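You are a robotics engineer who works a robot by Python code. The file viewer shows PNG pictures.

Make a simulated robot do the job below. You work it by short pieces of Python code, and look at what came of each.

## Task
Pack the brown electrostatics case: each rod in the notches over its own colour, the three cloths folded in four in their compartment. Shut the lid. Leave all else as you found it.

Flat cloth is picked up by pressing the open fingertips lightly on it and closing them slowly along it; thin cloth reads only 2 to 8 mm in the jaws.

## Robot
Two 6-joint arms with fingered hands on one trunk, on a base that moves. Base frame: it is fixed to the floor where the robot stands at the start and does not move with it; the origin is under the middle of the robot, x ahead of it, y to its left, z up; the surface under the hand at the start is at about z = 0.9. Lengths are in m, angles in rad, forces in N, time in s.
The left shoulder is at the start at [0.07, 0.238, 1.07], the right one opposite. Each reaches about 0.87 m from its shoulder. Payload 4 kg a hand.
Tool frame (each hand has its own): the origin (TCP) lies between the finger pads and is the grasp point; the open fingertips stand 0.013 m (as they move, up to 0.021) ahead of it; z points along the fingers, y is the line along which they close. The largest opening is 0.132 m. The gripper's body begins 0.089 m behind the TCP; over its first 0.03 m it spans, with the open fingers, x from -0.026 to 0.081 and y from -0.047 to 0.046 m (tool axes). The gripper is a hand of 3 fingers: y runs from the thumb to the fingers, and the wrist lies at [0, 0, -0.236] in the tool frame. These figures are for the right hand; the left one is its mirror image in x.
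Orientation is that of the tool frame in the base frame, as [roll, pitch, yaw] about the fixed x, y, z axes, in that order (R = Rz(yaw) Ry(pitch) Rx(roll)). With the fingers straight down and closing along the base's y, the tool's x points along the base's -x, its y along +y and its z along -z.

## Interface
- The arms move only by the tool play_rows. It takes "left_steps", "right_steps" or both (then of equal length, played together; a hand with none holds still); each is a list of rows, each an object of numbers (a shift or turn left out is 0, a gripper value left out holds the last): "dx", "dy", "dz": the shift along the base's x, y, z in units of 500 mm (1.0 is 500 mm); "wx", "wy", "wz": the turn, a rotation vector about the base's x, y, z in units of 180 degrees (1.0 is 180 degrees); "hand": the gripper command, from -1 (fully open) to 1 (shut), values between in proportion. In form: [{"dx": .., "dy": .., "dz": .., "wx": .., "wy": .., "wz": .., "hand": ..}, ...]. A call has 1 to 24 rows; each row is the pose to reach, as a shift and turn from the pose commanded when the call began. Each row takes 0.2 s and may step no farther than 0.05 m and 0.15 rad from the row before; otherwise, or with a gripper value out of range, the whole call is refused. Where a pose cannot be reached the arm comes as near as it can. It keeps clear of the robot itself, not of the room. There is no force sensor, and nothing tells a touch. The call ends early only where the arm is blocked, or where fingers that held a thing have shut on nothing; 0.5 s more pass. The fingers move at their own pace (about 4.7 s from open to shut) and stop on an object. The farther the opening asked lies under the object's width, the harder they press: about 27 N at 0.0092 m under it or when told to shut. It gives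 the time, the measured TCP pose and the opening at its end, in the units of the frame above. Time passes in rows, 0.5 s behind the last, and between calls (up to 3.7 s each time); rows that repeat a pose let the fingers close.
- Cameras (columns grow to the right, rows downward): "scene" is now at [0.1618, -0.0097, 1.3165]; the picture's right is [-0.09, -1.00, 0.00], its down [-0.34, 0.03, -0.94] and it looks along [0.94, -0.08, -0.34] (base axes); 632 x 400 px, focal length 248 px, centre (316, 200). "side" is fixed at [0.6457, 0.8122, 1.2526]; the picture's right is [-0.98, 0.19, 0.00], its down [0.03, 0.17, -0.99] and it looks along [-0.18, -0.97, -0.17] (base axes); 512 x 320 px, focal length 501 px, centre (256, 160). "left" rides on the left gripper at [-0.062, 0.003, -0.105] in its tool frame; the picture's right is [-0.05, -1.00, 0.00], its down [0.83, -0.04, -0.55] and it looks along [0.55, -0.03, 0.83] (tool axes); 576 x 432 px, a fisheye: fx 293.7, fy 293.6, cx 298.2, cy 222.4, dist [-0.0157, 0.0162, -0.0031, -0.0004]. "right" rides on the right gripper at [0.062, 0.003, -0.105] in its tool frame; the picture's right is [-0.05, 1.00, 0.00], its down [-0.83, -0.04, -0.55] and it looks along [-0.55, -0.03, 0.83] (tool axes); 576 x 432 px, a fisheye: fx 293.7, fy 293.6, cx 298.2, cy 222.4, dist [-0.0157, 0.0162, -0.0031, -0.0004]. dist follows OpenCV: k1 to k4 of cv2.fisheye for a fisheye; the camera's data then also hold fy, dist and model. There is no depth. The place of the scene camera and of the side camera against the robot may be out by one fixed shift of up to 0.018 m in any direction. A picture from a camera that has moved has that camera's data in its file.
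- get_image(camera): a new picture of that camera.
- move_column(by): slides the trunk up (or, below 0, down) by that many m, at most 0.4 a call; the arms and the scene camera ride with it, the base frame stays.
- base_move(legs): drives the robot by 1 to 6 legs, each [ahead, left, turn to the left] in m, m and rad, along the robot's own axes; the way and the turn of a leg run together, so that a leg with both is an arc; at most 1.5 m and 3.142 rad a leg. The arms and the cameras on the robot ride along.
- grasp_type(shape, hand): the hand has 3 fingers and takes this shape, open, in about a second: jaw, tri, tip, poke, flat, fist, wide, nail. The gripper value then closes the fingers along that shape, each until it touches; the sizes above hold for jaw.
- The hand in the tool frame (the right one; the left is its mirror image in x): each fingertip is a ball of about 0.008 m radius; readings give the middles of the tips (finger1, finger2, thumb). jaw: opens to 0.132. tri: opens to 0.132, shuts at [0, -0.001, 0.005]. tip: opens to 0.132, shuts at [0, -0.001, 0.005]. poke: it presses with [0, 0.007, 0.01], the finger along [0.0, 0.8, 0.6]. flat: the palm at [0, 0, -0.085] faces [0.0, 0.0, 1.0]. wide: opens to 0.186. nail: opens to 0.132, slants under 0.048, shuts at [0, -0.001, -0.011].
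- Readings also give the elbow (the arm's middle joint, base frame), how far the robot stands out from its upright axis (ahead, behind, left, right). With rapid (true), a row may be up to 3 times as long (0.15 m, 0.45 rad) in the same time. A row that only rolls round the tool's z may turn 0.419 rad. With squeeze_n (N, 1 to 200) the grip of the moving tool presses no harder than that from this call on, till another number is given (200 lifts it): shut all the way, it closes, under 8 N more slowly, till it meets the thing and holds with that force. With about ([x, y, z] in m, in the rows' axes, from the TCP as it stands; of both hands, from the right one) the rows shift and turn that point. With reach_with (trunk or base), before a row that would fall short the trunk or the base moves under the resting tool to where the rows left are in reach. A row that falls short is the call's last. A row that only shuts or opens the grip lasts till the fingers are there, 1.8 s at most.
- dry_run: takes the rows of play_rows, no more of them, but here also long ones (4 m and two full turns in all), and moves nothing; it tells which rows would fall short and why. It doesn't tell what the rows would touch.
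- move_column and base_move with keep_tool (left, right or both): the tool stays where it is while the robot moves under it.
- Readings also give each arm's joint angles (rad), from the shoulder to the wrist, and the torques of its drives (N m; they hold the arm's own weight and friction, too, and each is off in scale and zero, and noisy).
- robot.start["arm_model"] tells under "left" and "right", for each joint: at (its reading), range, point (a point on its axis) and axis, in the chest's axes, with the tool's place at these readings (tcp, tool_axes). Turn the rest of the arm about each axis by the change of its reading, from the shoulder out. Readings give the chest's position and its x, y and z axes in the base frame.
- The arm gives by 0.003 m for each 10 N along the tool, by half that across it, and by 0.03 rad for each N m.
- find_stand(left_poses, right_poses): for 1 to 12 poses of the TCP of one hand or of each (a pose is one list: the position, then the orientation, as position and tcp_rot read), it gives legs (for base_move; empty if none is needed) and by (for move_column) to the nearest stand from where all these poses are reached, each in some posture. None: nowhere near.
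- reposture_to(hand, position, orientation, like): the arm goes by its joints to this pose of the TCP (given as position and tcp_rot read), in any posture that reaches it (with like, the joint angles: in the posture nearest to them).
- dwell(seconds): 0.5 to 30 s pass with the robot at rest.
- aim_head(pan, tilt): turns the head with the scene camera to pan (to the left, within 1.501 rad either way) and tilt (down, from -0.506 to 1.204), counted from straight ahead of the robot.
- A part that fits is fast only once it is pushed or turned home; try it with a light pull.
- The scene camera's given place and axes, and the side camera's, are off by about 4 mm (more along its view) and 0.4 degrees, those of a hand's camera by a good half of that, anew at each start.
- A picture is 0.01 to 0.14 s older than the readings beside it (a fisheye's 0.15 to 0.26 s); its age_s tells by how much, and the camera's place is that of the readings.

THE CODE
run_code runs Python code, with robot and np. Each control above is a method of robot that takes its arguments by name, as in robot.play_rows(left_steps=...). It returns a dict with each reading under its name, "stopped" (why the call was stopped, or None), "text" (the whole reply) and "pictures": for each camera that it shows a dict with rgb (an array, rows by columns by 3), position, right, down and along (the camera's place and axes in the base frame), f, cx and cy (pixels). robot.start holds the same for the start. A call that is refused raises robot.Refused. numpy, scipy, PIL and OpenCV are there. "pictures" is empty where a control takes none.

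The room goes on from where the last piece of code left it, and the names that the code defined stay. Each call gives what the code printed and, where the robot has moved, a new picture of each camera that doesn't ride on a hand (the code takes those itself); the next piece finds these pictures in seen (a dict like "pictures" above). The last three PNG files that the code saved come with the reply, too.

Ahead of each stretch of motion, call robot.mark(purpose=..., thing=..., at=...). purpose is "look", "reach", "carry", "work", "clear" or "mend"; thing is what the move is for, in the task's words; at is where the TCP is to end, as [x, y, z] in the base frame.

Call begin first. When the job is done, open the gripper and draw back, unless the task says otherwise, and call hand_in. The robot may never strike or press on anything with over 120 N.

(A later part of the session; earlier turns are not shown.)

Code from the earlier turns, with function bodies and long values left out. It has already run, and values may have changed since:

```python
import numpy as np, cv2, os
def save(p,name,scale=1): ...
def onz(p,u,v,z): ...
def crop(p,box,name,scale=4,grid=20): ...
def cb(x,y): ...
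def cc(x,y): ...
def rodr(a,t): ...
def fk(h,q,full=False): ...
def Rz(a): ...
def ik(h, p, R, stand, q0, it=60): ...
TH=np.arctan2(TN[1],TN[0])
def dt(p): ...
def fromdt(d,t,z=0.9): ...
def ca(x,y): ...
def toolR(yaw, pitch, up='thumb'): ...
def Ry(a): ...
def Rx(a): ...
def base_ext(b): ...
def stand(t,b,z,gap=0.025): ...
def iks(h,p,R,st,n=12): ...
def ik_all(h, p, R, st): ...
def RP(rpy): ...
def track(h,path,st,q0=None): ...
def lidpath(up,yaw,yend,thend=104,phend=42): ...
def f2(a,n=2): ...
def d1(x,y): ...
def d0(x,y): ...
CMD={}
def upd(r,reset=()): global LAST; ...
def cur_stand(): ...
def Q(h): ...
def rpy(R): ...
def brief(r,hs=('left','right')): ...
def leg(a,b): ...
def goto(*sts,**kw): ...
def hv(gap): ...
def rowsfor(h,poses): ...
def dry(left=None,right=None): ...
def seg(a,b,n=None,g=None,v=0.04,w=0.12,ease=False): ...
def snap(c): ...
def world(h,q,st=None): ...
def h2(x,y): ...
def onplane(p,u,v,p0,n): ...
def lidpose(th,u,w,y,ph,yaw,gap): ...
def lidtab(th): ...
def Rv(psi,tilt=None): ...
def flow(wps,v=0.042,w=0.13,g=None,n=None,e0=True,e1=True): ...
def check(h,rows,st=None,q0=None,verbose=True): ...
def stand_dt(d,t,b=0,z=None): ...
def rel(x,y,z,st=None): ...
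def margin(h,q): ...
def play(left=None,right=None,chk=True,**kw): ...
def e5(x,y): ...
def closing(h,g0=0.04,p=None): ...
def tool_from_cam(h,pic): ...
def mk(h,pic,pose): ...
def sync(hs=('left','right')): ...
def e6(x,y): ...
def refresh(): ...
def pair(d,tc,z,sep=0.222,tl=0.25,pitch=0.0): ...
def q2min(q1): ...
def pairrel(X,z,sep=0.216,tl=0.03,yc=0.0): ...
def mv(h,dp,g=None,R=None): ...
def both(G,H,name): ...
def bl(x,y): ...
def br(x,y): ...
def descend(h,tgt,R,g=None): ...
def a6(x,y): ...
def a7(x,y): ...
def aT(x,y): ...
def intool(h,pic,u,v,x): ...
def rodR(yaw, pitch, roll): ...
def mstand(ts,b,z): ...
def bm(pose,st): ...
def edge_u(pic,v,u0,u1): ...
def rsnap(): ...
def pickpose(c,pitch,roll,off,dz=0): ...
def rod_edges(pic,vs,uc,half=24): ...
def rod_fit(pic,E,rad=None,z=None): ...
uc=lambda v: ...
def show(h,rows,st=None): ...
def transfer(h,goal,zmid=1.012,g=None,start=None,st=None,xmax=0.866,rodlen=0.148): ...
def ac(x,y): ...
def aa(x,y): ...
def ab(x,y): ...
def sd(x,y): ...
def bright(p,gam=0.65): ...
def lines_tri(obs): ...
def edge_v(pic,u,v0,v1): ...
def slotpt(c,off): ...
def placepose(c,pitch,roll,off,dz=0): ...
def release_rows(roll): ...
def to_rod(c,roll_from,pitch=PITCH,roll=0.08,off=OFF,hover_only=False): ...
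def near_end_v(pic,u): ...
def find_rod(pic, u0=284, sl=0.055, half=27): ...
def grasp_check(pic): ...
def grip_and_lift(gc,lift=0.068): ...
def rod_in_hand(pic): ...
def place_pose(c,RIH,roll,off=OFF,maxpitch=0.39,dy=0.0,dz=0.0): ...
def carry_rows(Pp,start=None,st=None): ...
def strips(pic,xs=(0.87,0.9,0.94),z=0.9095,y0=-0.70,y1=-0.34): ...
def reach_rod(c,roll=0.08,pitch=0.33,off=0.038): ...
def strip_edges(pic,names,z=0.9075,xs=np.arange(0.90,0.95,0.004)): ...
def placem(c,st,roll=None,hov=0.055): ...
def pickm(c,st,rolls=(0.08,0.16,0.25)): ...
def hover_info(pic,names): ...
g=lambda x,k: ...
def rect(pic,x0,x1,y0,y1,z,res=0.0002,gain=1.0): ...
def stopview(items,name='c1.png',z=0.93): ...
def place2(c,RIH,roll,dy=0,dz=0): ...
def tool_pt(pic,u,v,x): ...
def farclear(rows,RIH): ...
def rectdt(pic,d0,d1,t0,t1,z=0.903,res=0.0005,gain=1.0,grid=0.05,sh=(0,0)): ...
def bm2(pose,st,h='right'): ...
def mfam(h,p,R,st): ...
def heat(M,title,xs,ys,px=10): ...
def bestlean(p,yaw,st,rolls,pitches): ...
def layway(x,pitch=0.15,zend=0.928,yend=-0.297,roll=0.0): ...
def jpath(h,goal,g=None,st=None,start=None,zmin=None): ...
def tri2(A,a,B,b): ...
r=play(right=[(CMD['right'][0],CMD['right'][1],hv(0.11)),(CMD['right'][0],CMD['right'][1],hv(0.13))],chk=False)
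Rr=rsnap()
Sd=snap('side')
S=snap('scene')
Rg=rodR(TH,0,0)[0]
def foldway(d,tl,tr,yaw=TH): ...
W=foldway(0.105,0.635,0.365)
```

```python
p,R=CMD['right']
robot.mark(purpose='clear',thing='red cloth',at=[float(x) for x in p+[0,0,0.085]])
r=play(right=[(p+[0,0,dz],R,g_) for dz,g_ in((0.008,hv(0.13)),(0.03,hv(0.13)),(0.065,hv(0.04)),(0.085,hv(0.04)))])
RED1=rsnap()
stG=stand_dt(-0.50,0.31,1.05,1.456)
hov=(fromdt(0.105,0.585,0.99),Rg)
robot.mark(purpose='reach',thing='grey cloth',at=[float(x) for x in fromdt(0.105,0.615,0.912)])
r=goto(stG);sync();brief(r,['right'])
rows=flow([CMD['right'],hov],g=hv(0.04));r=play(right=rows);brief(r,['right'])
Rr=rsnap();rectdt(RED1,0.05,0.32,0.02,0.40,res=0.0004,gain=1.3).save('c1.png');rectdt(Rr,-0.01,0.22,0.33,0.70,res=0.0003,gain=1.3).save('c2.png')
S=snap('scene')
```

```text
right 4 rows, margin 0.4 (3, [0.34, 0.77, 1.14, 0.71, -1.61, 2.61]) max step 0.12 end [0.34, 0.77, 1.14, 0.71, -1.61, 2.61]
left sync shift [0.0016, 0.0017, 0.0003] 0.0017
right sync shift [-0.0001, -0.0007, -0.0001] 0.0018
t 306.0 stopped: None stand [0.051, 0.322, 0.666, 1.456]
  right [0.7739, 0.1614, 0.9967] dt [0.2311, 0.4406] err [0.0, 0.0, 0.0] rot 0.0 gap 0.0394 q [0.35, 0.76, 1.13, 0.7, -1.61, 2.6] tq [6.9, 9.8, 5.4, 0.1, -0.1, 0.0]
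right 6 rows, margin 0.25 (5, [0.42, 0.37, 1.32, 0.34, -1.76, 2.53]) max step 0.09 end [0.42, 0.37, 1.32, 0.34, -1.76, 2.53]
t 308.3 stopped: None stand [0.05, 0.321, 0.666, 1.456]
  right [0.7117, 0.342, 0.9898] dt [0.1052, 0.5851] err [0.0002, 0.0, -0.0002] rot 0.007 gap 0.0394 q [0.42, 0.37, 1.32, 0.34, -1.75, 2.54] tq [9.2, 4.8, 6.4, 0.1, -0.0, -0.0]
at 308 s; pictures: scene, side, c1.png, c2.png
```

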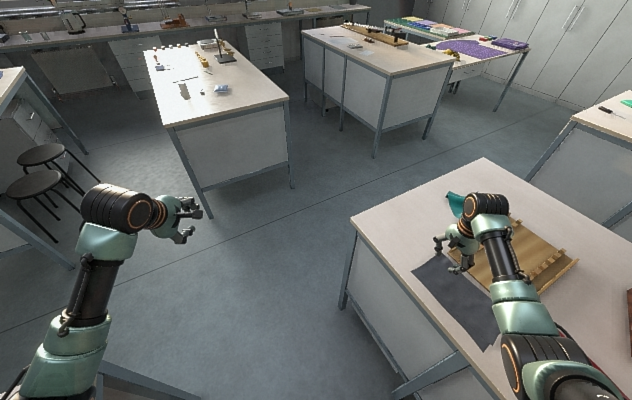

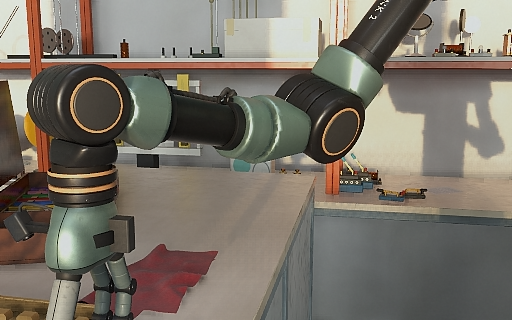

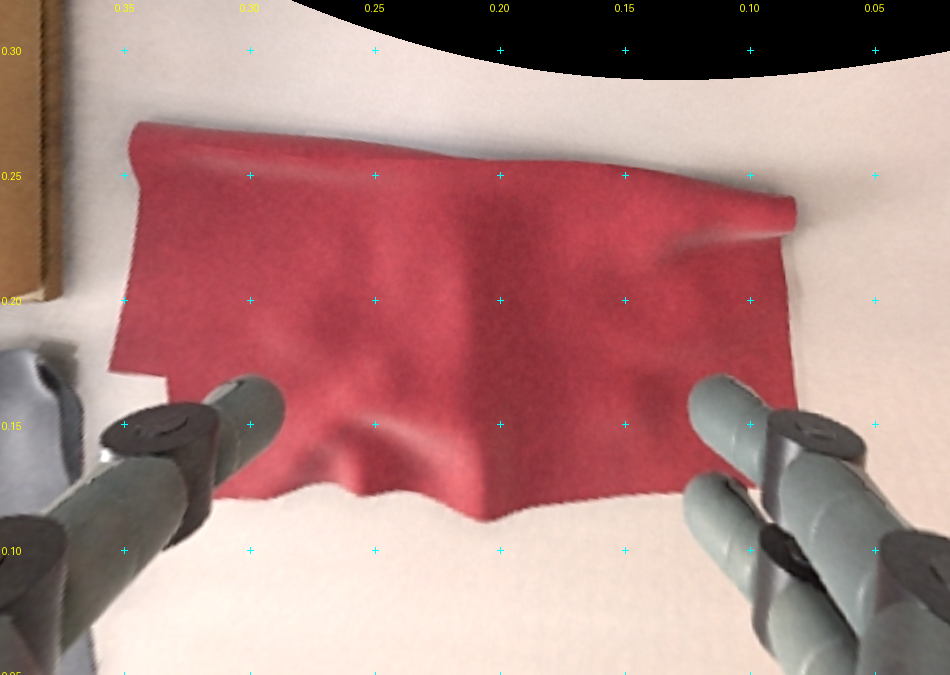

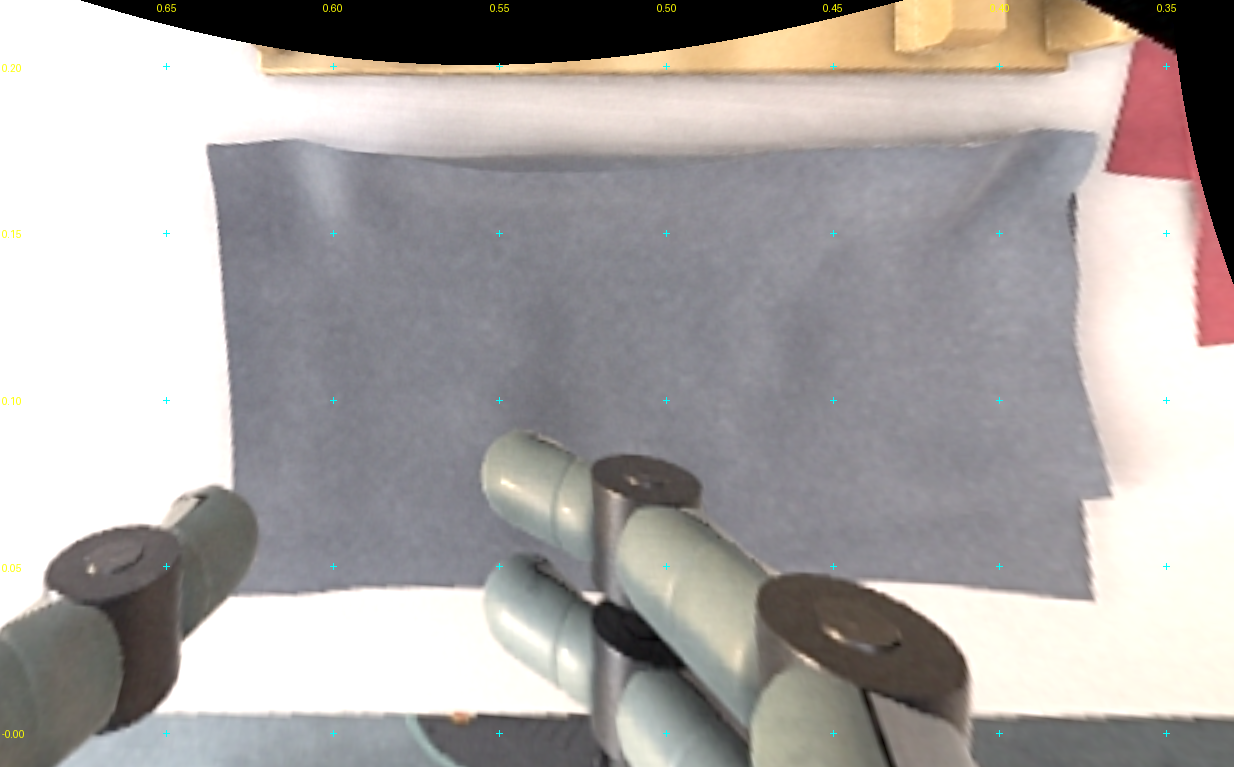

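```python
Rg=rodR(TH+0.02,0,0.045)[0];tg=fromdt(0.103,0.611,0.9105)
r=play(right=descend('right',tg,Rg,hv(0.04)),squeeze_n=15);brief(r,['right']);print(LAST['right_fingertips'])
robot.mark(purpose='work',thing='grey cloth',at=[float(x) for x in fromdt(0.103,0.41,0.93)])
yv=Rg[:,1].copy();yv[2]=0
rows=[(tg+yv*(0.04-g_)/2,Rg,hv(g_)) for g_ in(0.035,0.03,0.025,0.02,0.015,0.01,0.005,0)]
rows+=[(rows[-1][0],Rg,1.0)]
r=play(right=rows,chk=False);brief(r,['right']);print(LAST['right_fingertips'])
Rr=rsnap();save(Rr,'r.png',2);S=snap('scene');crop(S,(400,235,520,355),'c1.png',8,20)
```

```text
right 7 rows, margin 0.28 (0, [0.44, 0.35, 1.27, 0.32, -1.73, 2.52]) max step 0.12 end [0.55, 0.25, 0.9, 0.19, -1.5, 2.45]
t 310.2 stopped: None stand [0.049, 0.321, 0.666, 1.456]
  right [0.7202, 0.3681, 0.9146] dt [0.1032, 0.6125] err [0.0008, 0.0013, 0.0041] rot 0.006 gap 0.0405 q [0.55, 0.26, 0.92, 0.19, -1.51, 2.45] tq [7.0, 2.5, 4.4, -0.1, -0.1, -0.0]
[[0.0122, 0.0277, 0.0056], [-0.0119, 0.0276, 0.0049], [0.0, -0.0272, 0.0019]]
t 312.3 stopped: None stand [0.049, 0.322, 0.666, 1.456]
  right [0.7127, 0.3496, 0.9132] dt [0.1033, 0.5925] err [0.0004, 0.0014, 0.0027] rot 0.002 gap 0.0104 q [0.48, 0.28, 1.01, 0.22, -1.54, 2.45] tq [7.3, 4.0, 4.3, -0.4, -0.3, -0.0]
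[[0.0129, 0.009, 0.0042], [-0.0121, 0.0083, 0.0031], [-0.0001, -0.0084, 0.0006]]
at 312 s; pictures: scene, side, r.png, c1.png
```

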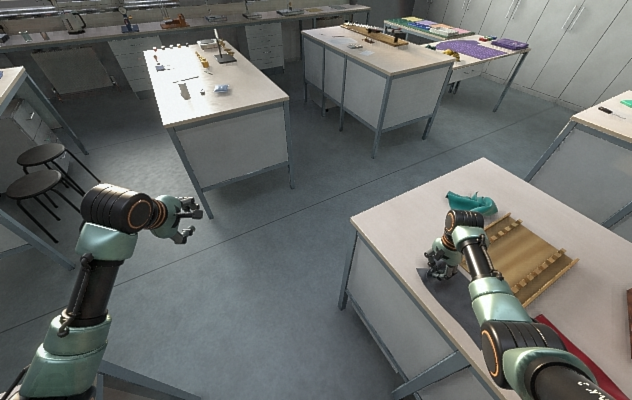

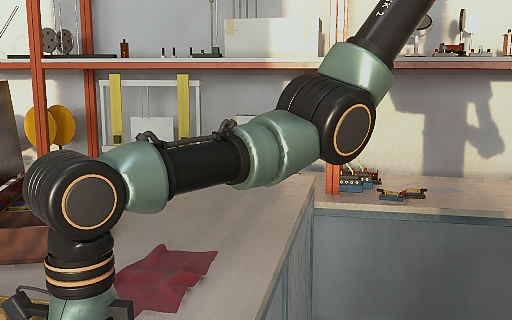

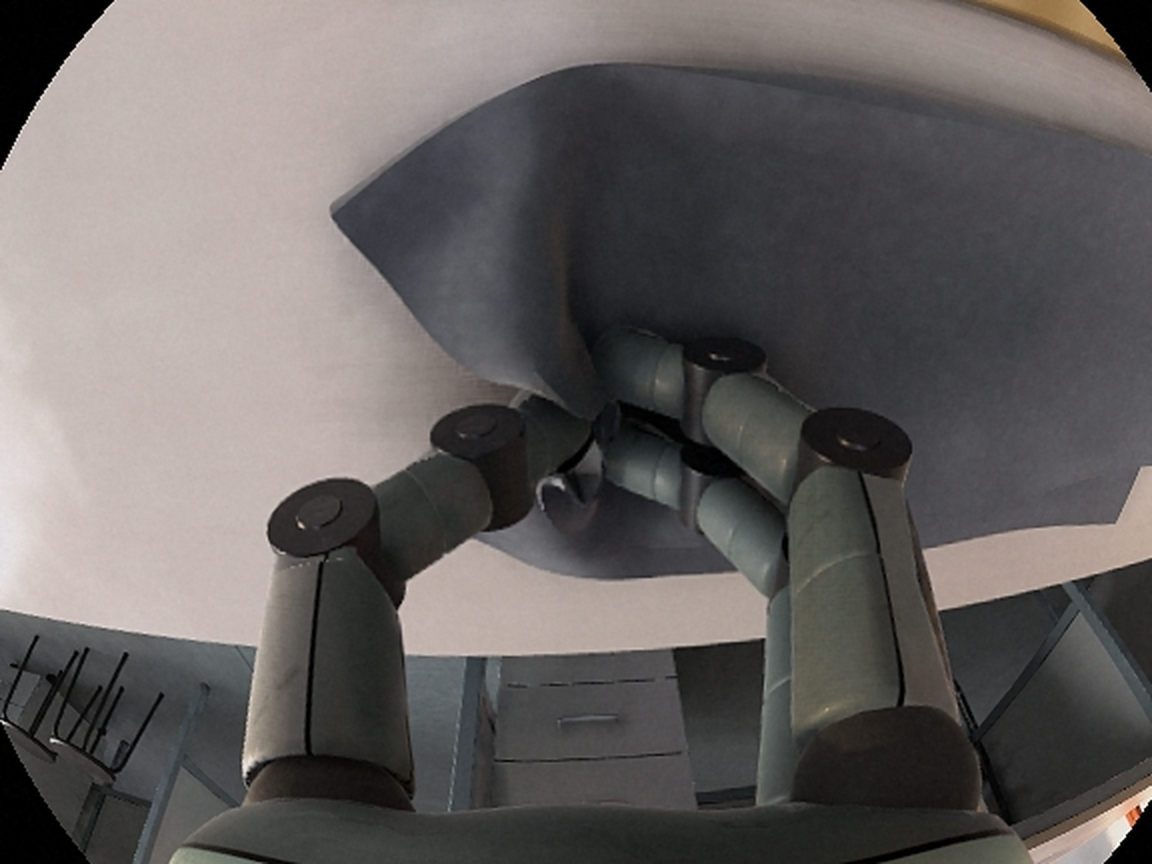

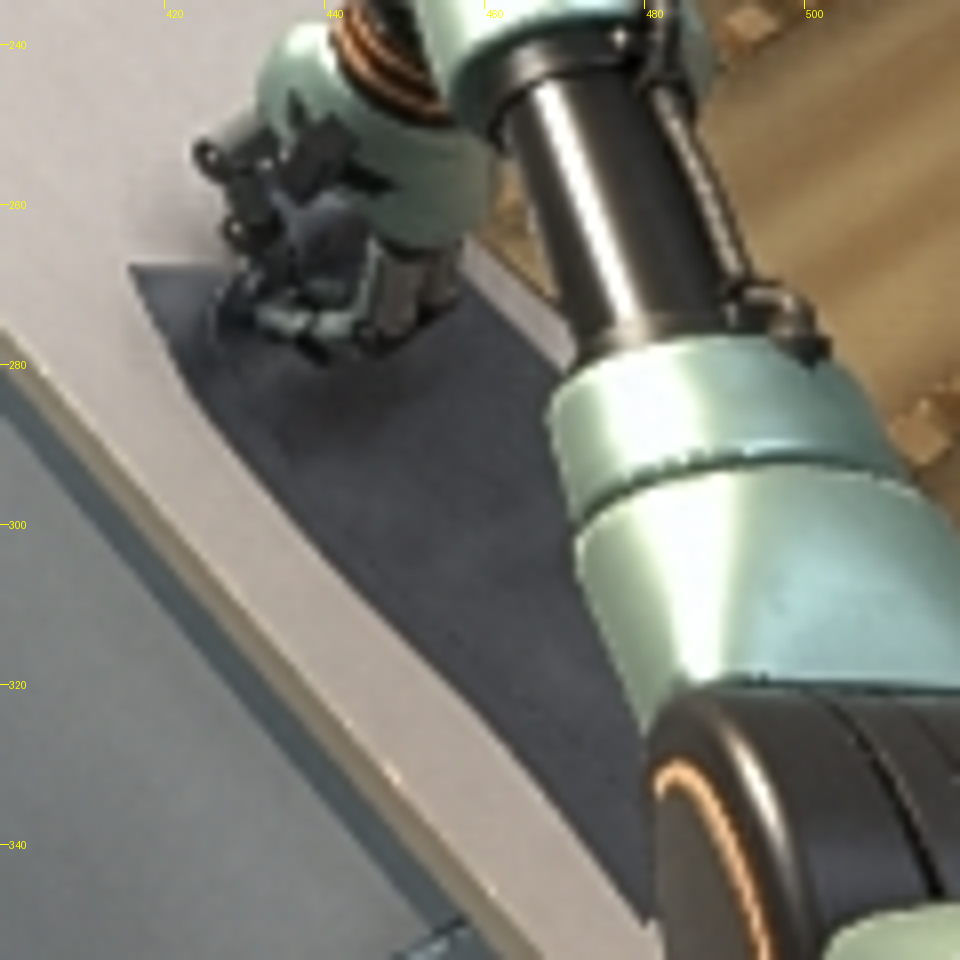

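```python
S_=dict(Rr);S_['rgb']=g(Rr['rgb'].astype(float),2.2);crop(S_,(220,140,360,300),'c3.png',6,20)
p0=CMD['right'][0].copy()
r=play(right=[(p0+[0,0,dz]+yv*s_,Rg,1.0) for dz,s_ in((0.007,0),(0.02,0.0),(0.037,0.004),(0.05,0.009),(0.055,0.011))]);brief(r,['right']);print(LAST['right_fingertips'])
Rr=rsnap();S_=dict(Rr);S_['rgb']=g(Rr['rgb'].astype(float),1.5);save(S_,'r.png',2);S=snap('scene');S_=dict(S);S_['rgb']=g(S['rgb'].astype(float),1.4);crop(S_,(400,235,520,355),'c1.png',8,20)
```

```text
right 5 rows, margin 0.29 (4, [0.43, 0.34, 1.23, 0.28, -1.72, 2.49]) max step 0.08 end [0.43, 0.34, 1.23, 0.28, -1.72, 2.49]
t 313.8 stopped: None stand [0.05, 0.321, 0.666, 1.456]
  right [0.7085, 0.3376, 0.9656] dt [0.1039, 0.5798] err [0.0002, -0.0003, 0.0001] rot 0.003 gap 0.0071 q [0.43, 0.34, 1.24, 0.28, -1.72, 2.49] tq [9.2, 4.0, 6.3, -0.2, -0.1, -0.0]
[[0.0129, 0.009, 0.0042], [-0.0117, 0.0085, 0.0045], [-0.0003, -0.0072, 0.0025]]
at 314 s; pictures: scene, side, c3.png, r.png, c1.png
```

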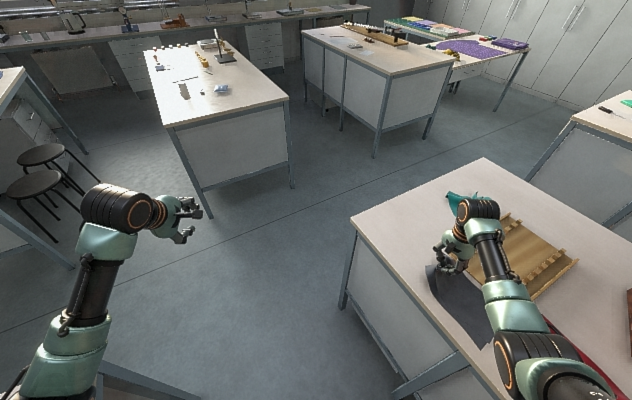

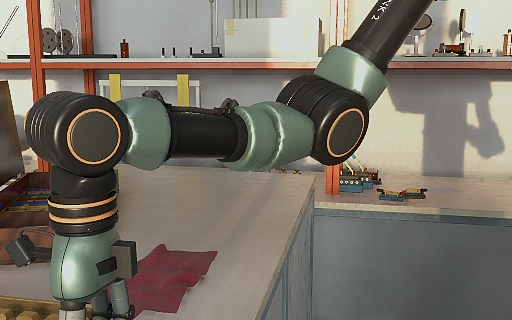

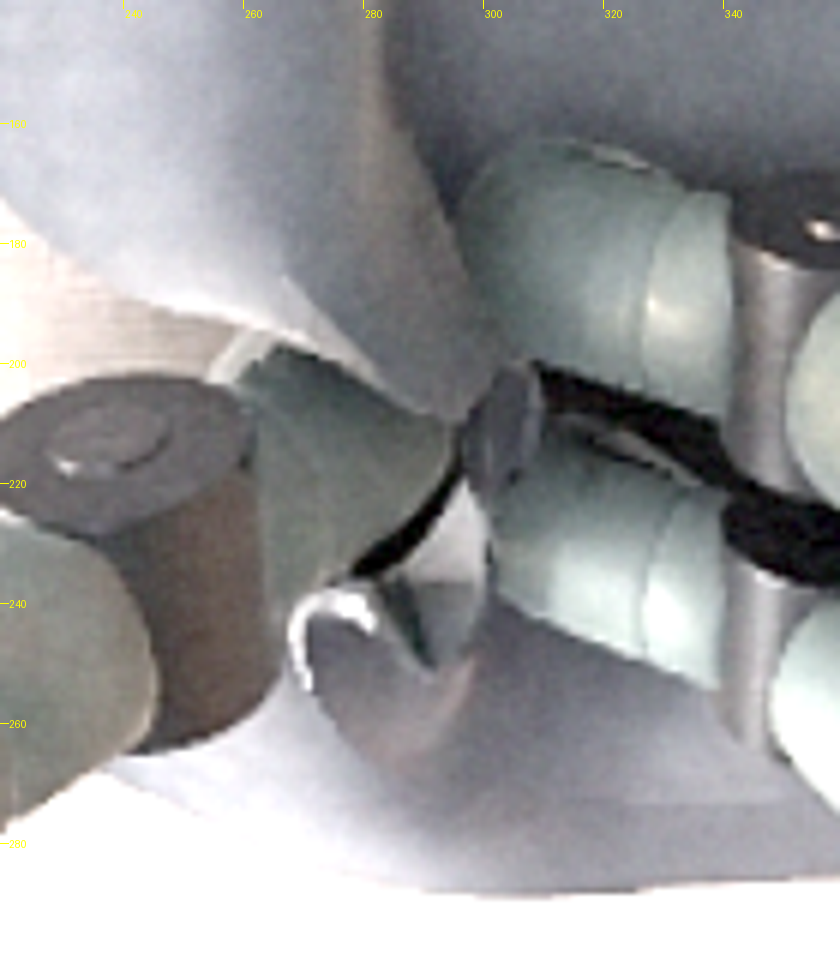

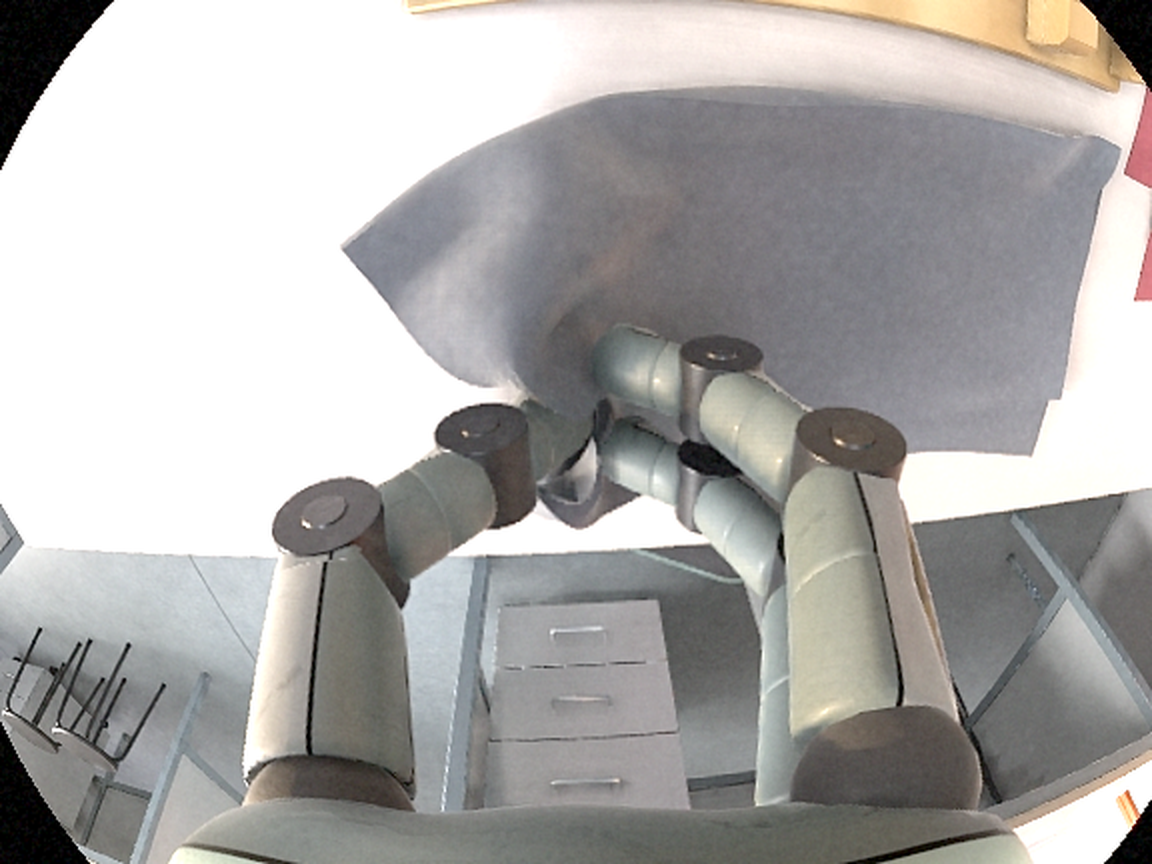

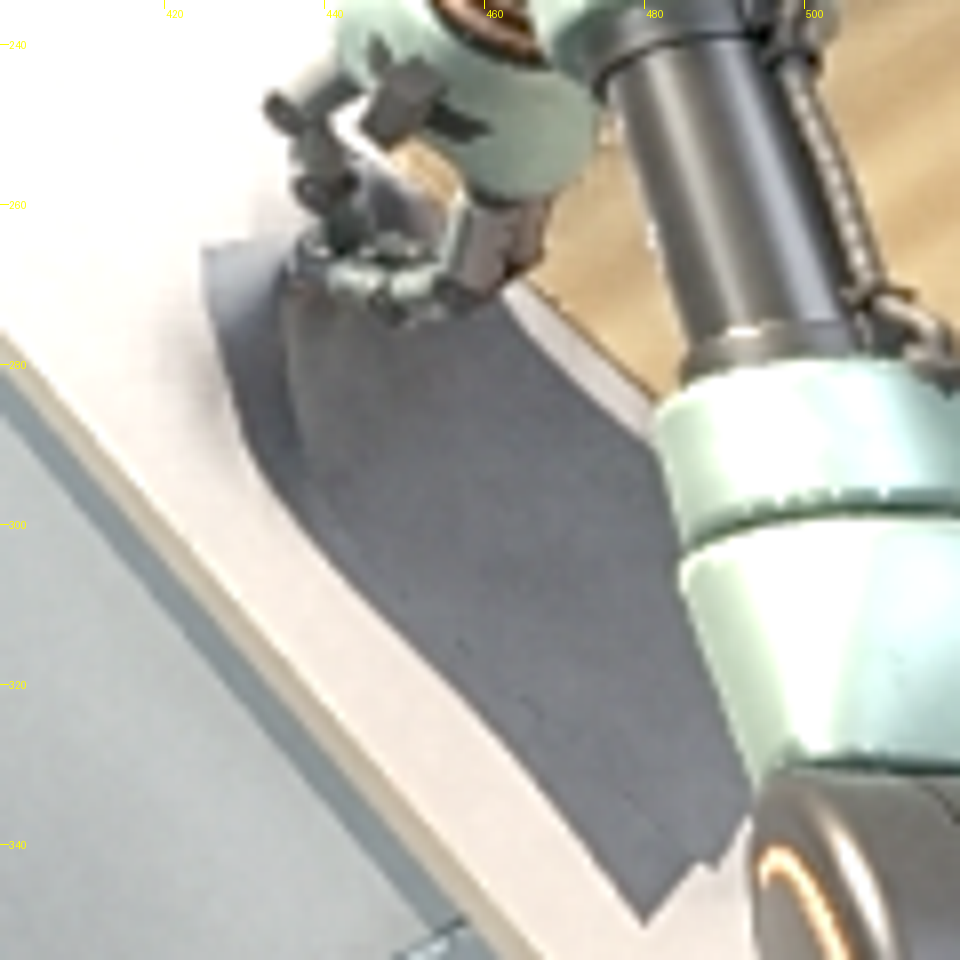

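```python
yw=TH+0.01
W=[CMD['right']]+[(fromdt(0.104,t,z),rodR(yw,0,ro)[0]) for t,z,ro in((0.55,0.994,-0.03),(0.51,1.006,-0.15),(0.47,0.999,-0.3),(0.44,0.98,-0.45),(0.42,0.957,-0.55))]
rows=flow(W,v=0.02,w=0.09,g=1.0);check('right',rows)
r=play(right=rows);brief(r,['right'])
def look(box=(400,235,560,395),gn=1.4,sc=6):
    global Rr,S
    Rr=rsnap();S_=dict(Rr);S_['rgb']=g(Rr['rgb'].astype(float),gn);save(S_,'r.png',2);S=snap('scene');S_=dict(S);S_['rgb']=g(S['rgb'].astype(float),gn);crop(S_,box,'c1.png',sc,20)
look(gn=1.2)
```

```text
right 11 rows, margin 0.25 (1, [0.36, 0.42, 1.38, 0.39, -1.76, 2.54]) max step 0.27 end [-0.62, 1.19, 1.67, 1.58, -0.52, 2.38]
right 11 rows, margin 0.25 (1, [0.36, 0.42, 1.38, 0.39, -1.76, 2.54]) max step 0.27 end [-0.62, 1.19, 1.67, 1.58, -0.52, 2.38]
t 317.2 stopped: None stand [0.05, 0.32, 0.666, 1.456]
  right [0.6478, 0.1902, 0.9577] dt [0.1033, 0.4204] err [-0.0005, 0.0007, 0.0007] rot 0.002 gap 0.0066 q [-0.62, 1.2, 1.67, 1.57, -0.52, 2.4] tq [2.4, 8.2, 1.9, 0.1, 0.3, -0.1]
at 317 s; pictures: scene, side, r.png, c1.png
```

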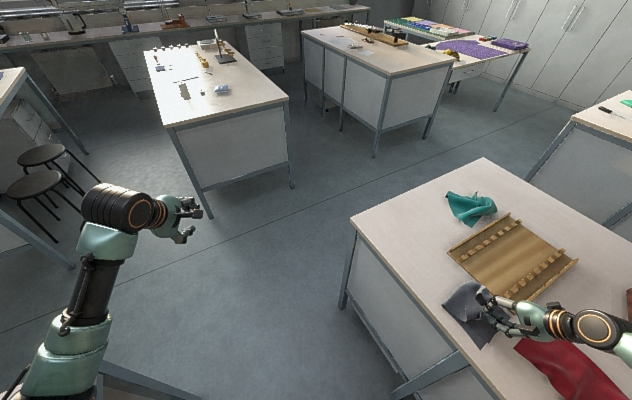

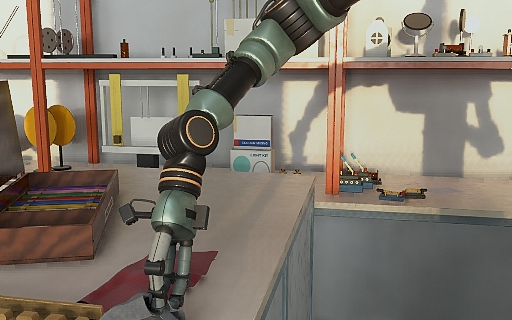

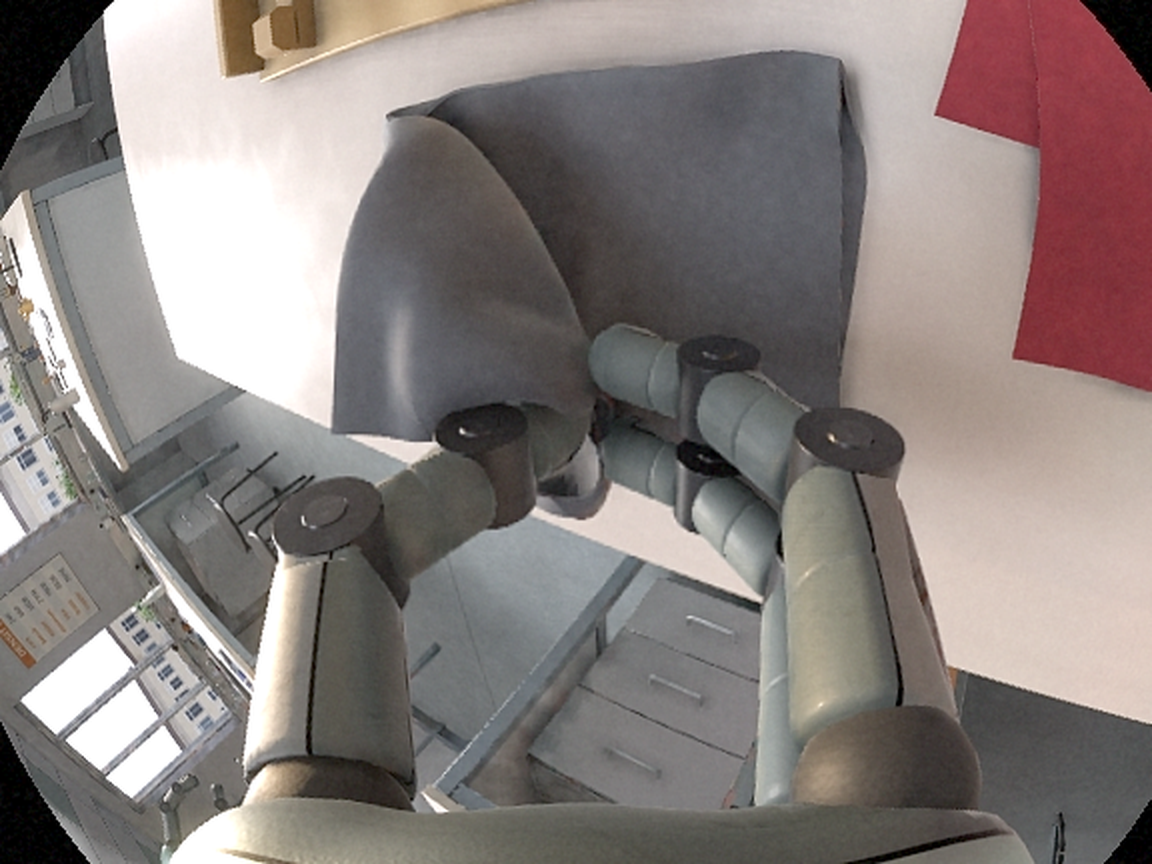

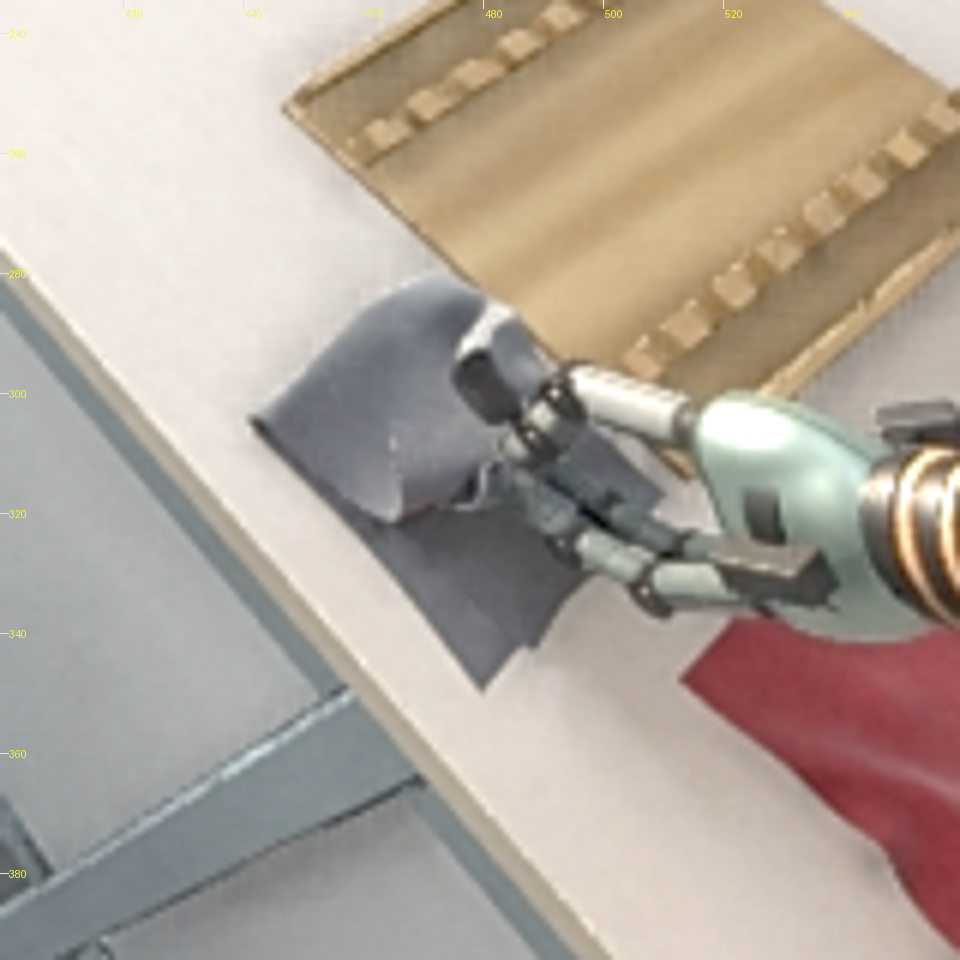

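```python
print([f2(dt(onz(Rr,u/2,v/2,0.903)),3) for u,v in((866,170),(840,400),(842,62))])
W=[CMD['right'],(fromdt(0.104,0.407,0.942),rodR(yw,0,-0.6)[0]),(fromdt(0.104,0.398,0.931),rodR(yw,0,-0.6)[0])]
rows=flow(W,v=0.012,w=0.09,g=1.0)
r=play(right=rows);brief(r,['right'])
look(box=(425,265,535,375),gn=1.2,sc=9)
```

```text
[[0.152, 0.377], [0.092, 0.376], [0.177, 0.384]]
right 5 rows, margin 0.39 (0, [-0.62, 1.18, 1.65, 1.62, -0.51, 2.33]) max step 0.1 end [-0.63, 1.11, 1.57, 1.75, -0.49, 2.11]
t 318.6 stopped: None stand [0.049, 0.32, 0.666, 1.456]
  right [0.6398, 0.1691, 0.9314] dt [0.1038, 0.3979] err [-0.0002, -0.0, 0.0004] rot 0.004 gap 0.0066 q [-0.64, 1.11, 1.58, 1.76, -0.48, 2.1] tq [1.0, 8.3, 2.1, 0.4, 0.4, -0.1]
at 319 s; pictures: scene, side, r.png, c1.png
```

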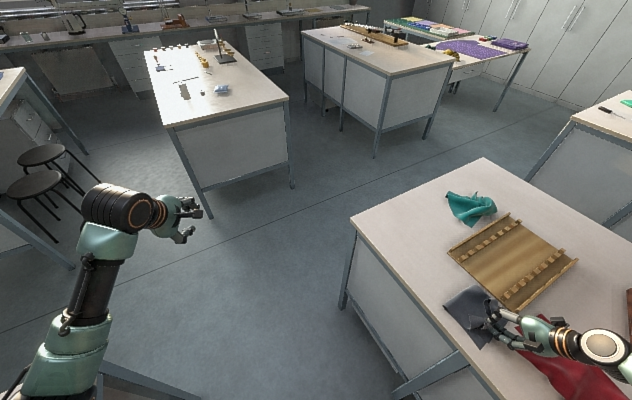

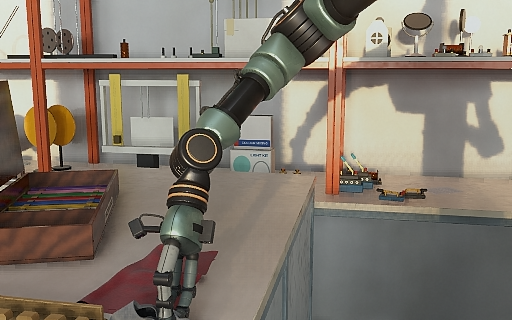

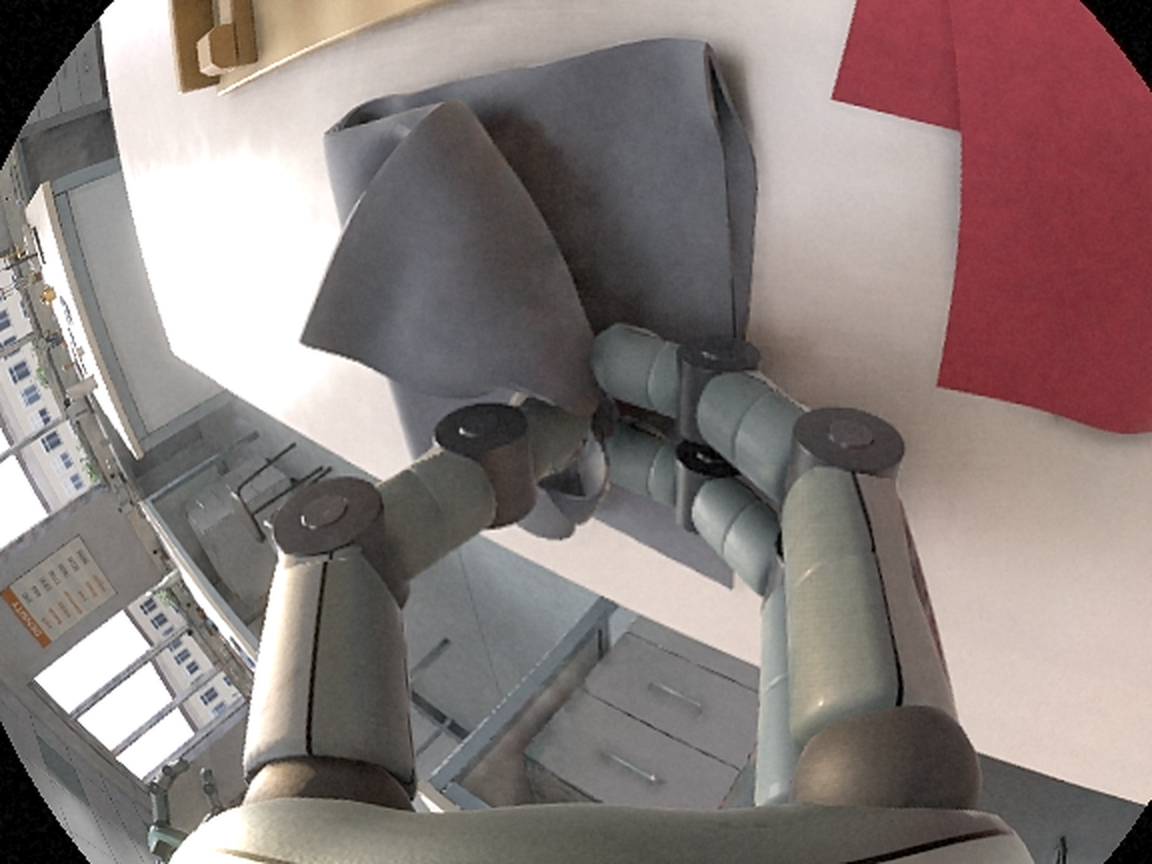

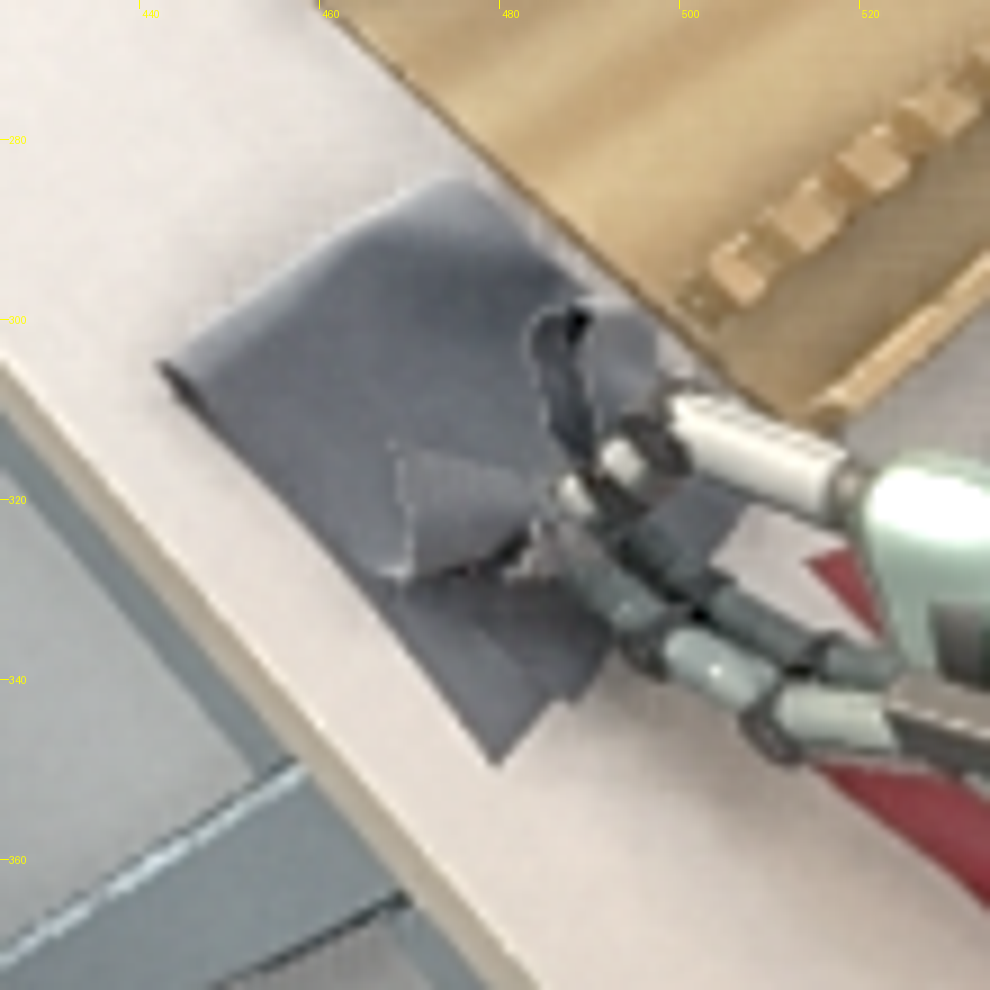

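```python
sh=np.array(dt(onz(S,479.5,349.5,0.903)))-np.array([0.04,0.372]);print('scene offset',sh)
for z in(0.905,0.915,0.925): print(z,'near loop',f2(dt(onz(S,442.3,305,z))-sh,3),'far loop',f2(dt(onz(S,474,284.5,z))-sh,3),f2(dt(onz(Rr,163,66,z)),3),'mid',f2(dt(onz(S,458,293.5,z))-sh,3),f2(dt(onz(Rr,203,228,z)),3))
```

```text
scene offset [-0.0032  0.004 ]
0.905 near loop [0.047, 0.502] far loop [0.185, 0.497] [0.167, 0.522] mid [0.117, 0.503] [0.036, 0.512]
0.915 near loop [0.04, 0.501] far loop [0.177, 0.496] [0.167, 0.505] mid [0.11, 0.502] [0.048, 0.496]
0.925 near loop [0.034, 0.501] far loop [0.169, 0.495] [0.167, 0.488] mid [0.102, 0.501] [0.06, 0.48]
at 319 s; pictures: none, as the robot has not moved
```

```python
p,R=CMD['right']
robot.mark(purpose='clear',thing='grey cloth',at=[float(x) for x in fromdt(0.104,0.365,0.96)])
rows=[(p,R,hv(0.024)),(p,R,hv(0.024))]+[(fromdt(0.104,t,z),R,hv(0.024)) for t,z in((0.392,0.931),(0.38,0.932),(0.368,0.936),(0.36,0.945))]
r=play(right=rows);brief(r,['right'])
look(box=(425,265,535,375),gn=1.2,sc=9)
```

```text
right 6 rows, margin 0.18 (5, [-0.94, 1.39, 1.61, 2.58, -0.27, 1.52]) max step 0.46 end [-0.94, 1.39, 1.61, 2.58, -0.27, 1.52]
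t 321.1 stopped: None stand [0.05, 0.32, 0.666, 1.456]
  right [0.6256, 0.1348, 0.9452] dt [0.1036, 0.3607] err [-0.0001, 0.0008, 0.0002] rot 0.005 gap 0.0245 q [-0.97, 1.42, 1.62, 2.72, -0.25, 1.4] tq [1.8, 6.0, 0.1, 0.2, -0.3, -0.0]
at 321 s; pictures: scene, side, r.png, c1.png
```

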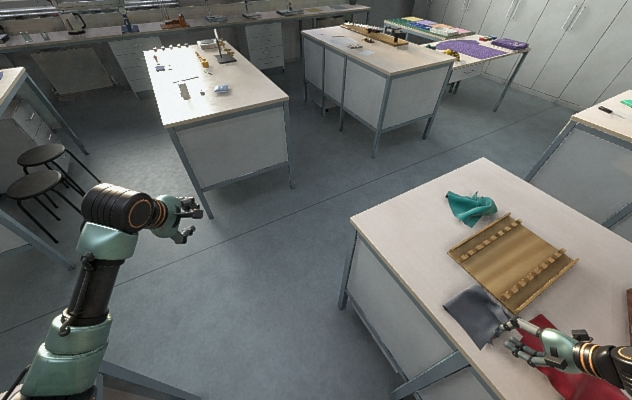

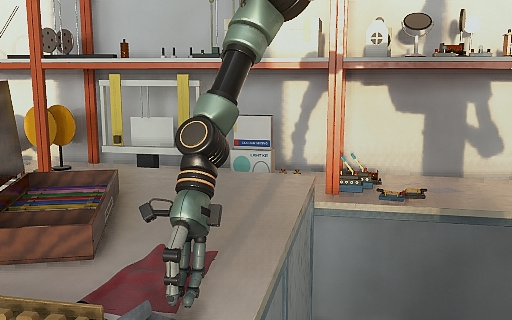

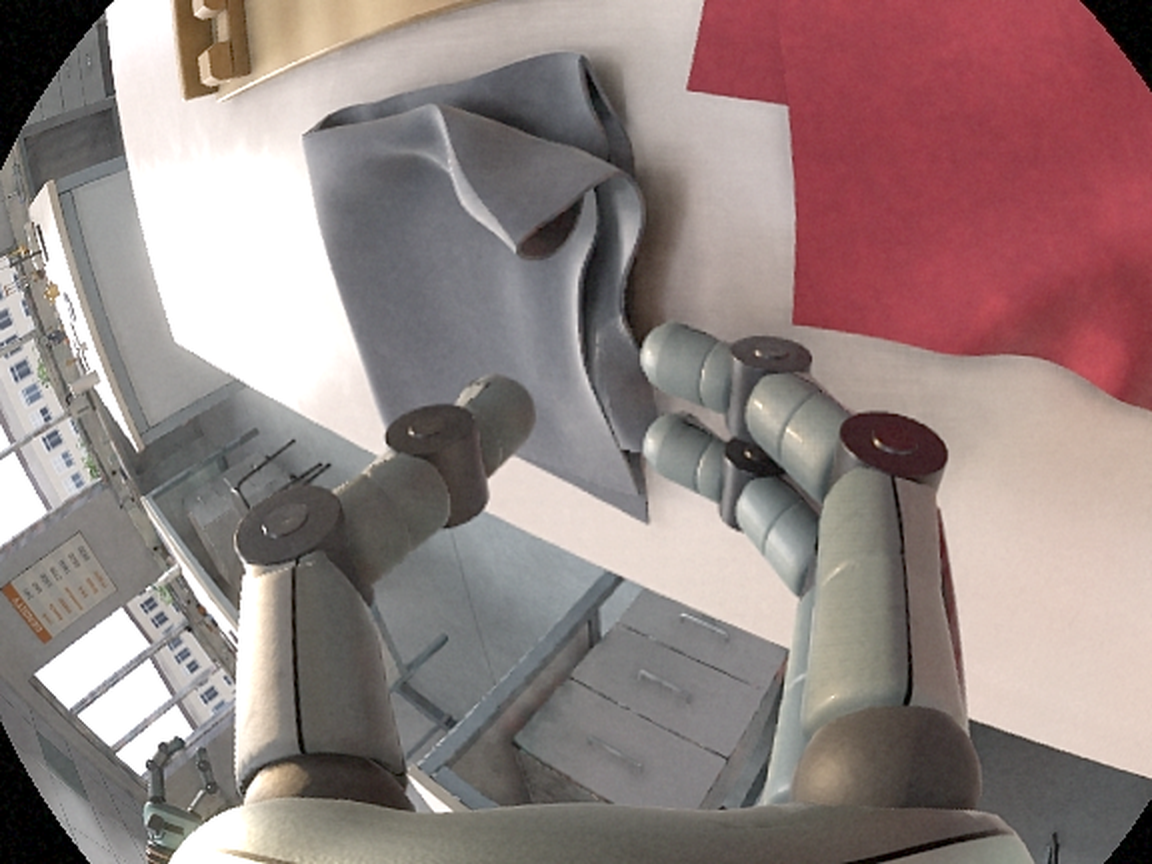

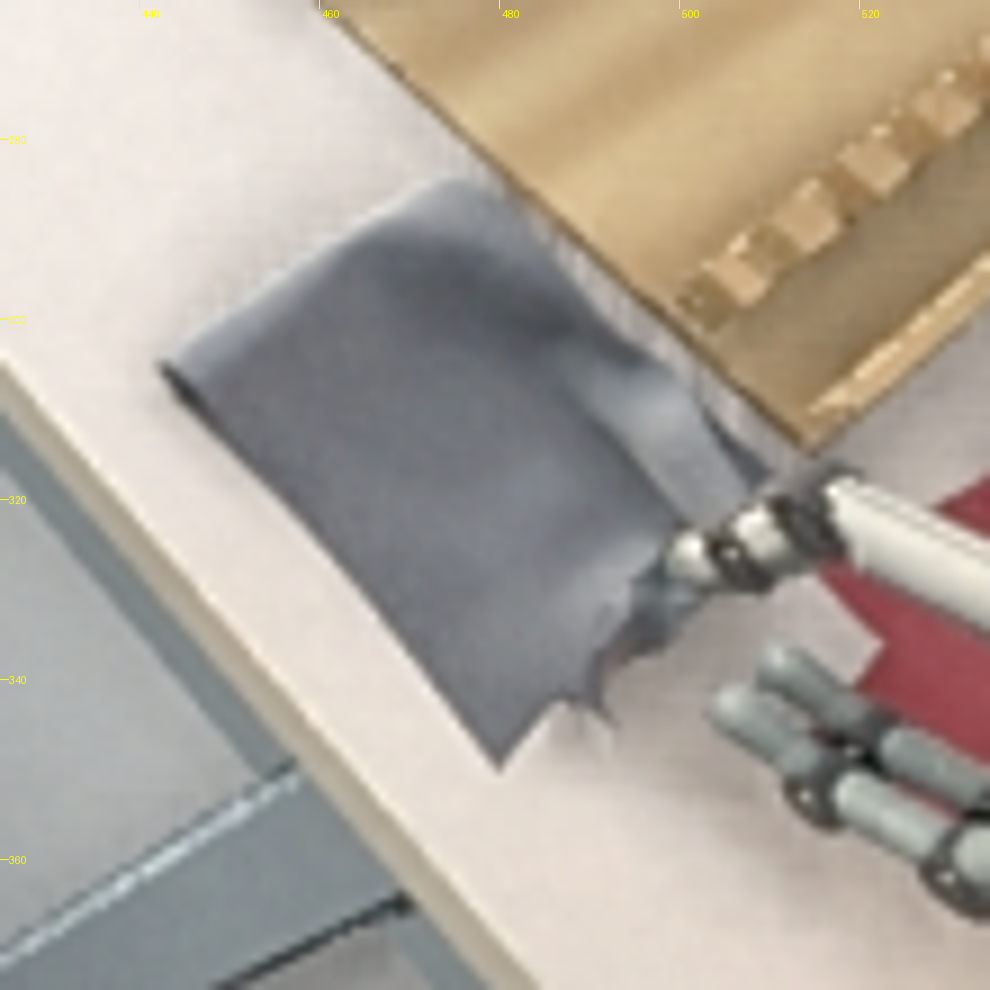

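```python
for nm,(u,v),z in[('A',(440,105),0.93),('B',(620,172),0.925),('tip1',(520,252),0.915),('tip2',(585,200),0.925),('far corner',(583,55),0.918)]: print(nm,f2(dt(onz(Rr,u/2,v/2,z)),3))
EAR0=Rr
robot.mark(purpose='mend',thing='grey cloth',at=[float(x) for x in fromdt(0.16,0.39,0.925)])
W=[CMD['right'],(fromdt(0.10,0.385,0.965),rodR(yw,0,-0.4)[0]),(fromdt(0.088,0.42,0.972),rodR(yw,0,-0.15)[0]),(fromdt(0.082,0.432,0.962),rodR(yw,0,0)[0])]
rows=flow(W,v=0.03,w=0.1,g=hv(0.012));check('right',rows)
r=play(right=rows);brief(r,['right'])
look(box=(425,265,535,375),gn=1.2,sc=9)
```

```text
A [0.168, 0.411]
B [0.151, 0.364]
tip1 [0.126, 0.403]
tip2 [0.144, 0.373]
far corner [0.177, 0.377]
right row 0 no ik [0.627, 0.139, 0.951]
right row 0 no ik [0.627, 0.139, 0.951]
Traceback (most recent call last):
  File "code151", line 6, in <module>
    r=play(right=rows);brief(r,['right'])
  File "code28", line 14, in play
    assert t.startswith('every row'),t
           ~~~~~~~~~~~~^^^^^^^^^^^^^
AssertionError: right hand would fall short: row 2, 3, 7, 8 (row 2: joint 4 at its end (1 is at the shoulder); short by 0.014 m and 0.087 rad; another posture of the arm reaches the last pose; with reach_with the robot looks for a place from which the rows are in reach)
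right fingertips at the last pose, as now bent (base frame): [[0.636, 0.186, 0.957], [0.614, 0.195, 0.957], [0.64, 0.229, 0.958]]
at 321 s; pictures: scene, side
```

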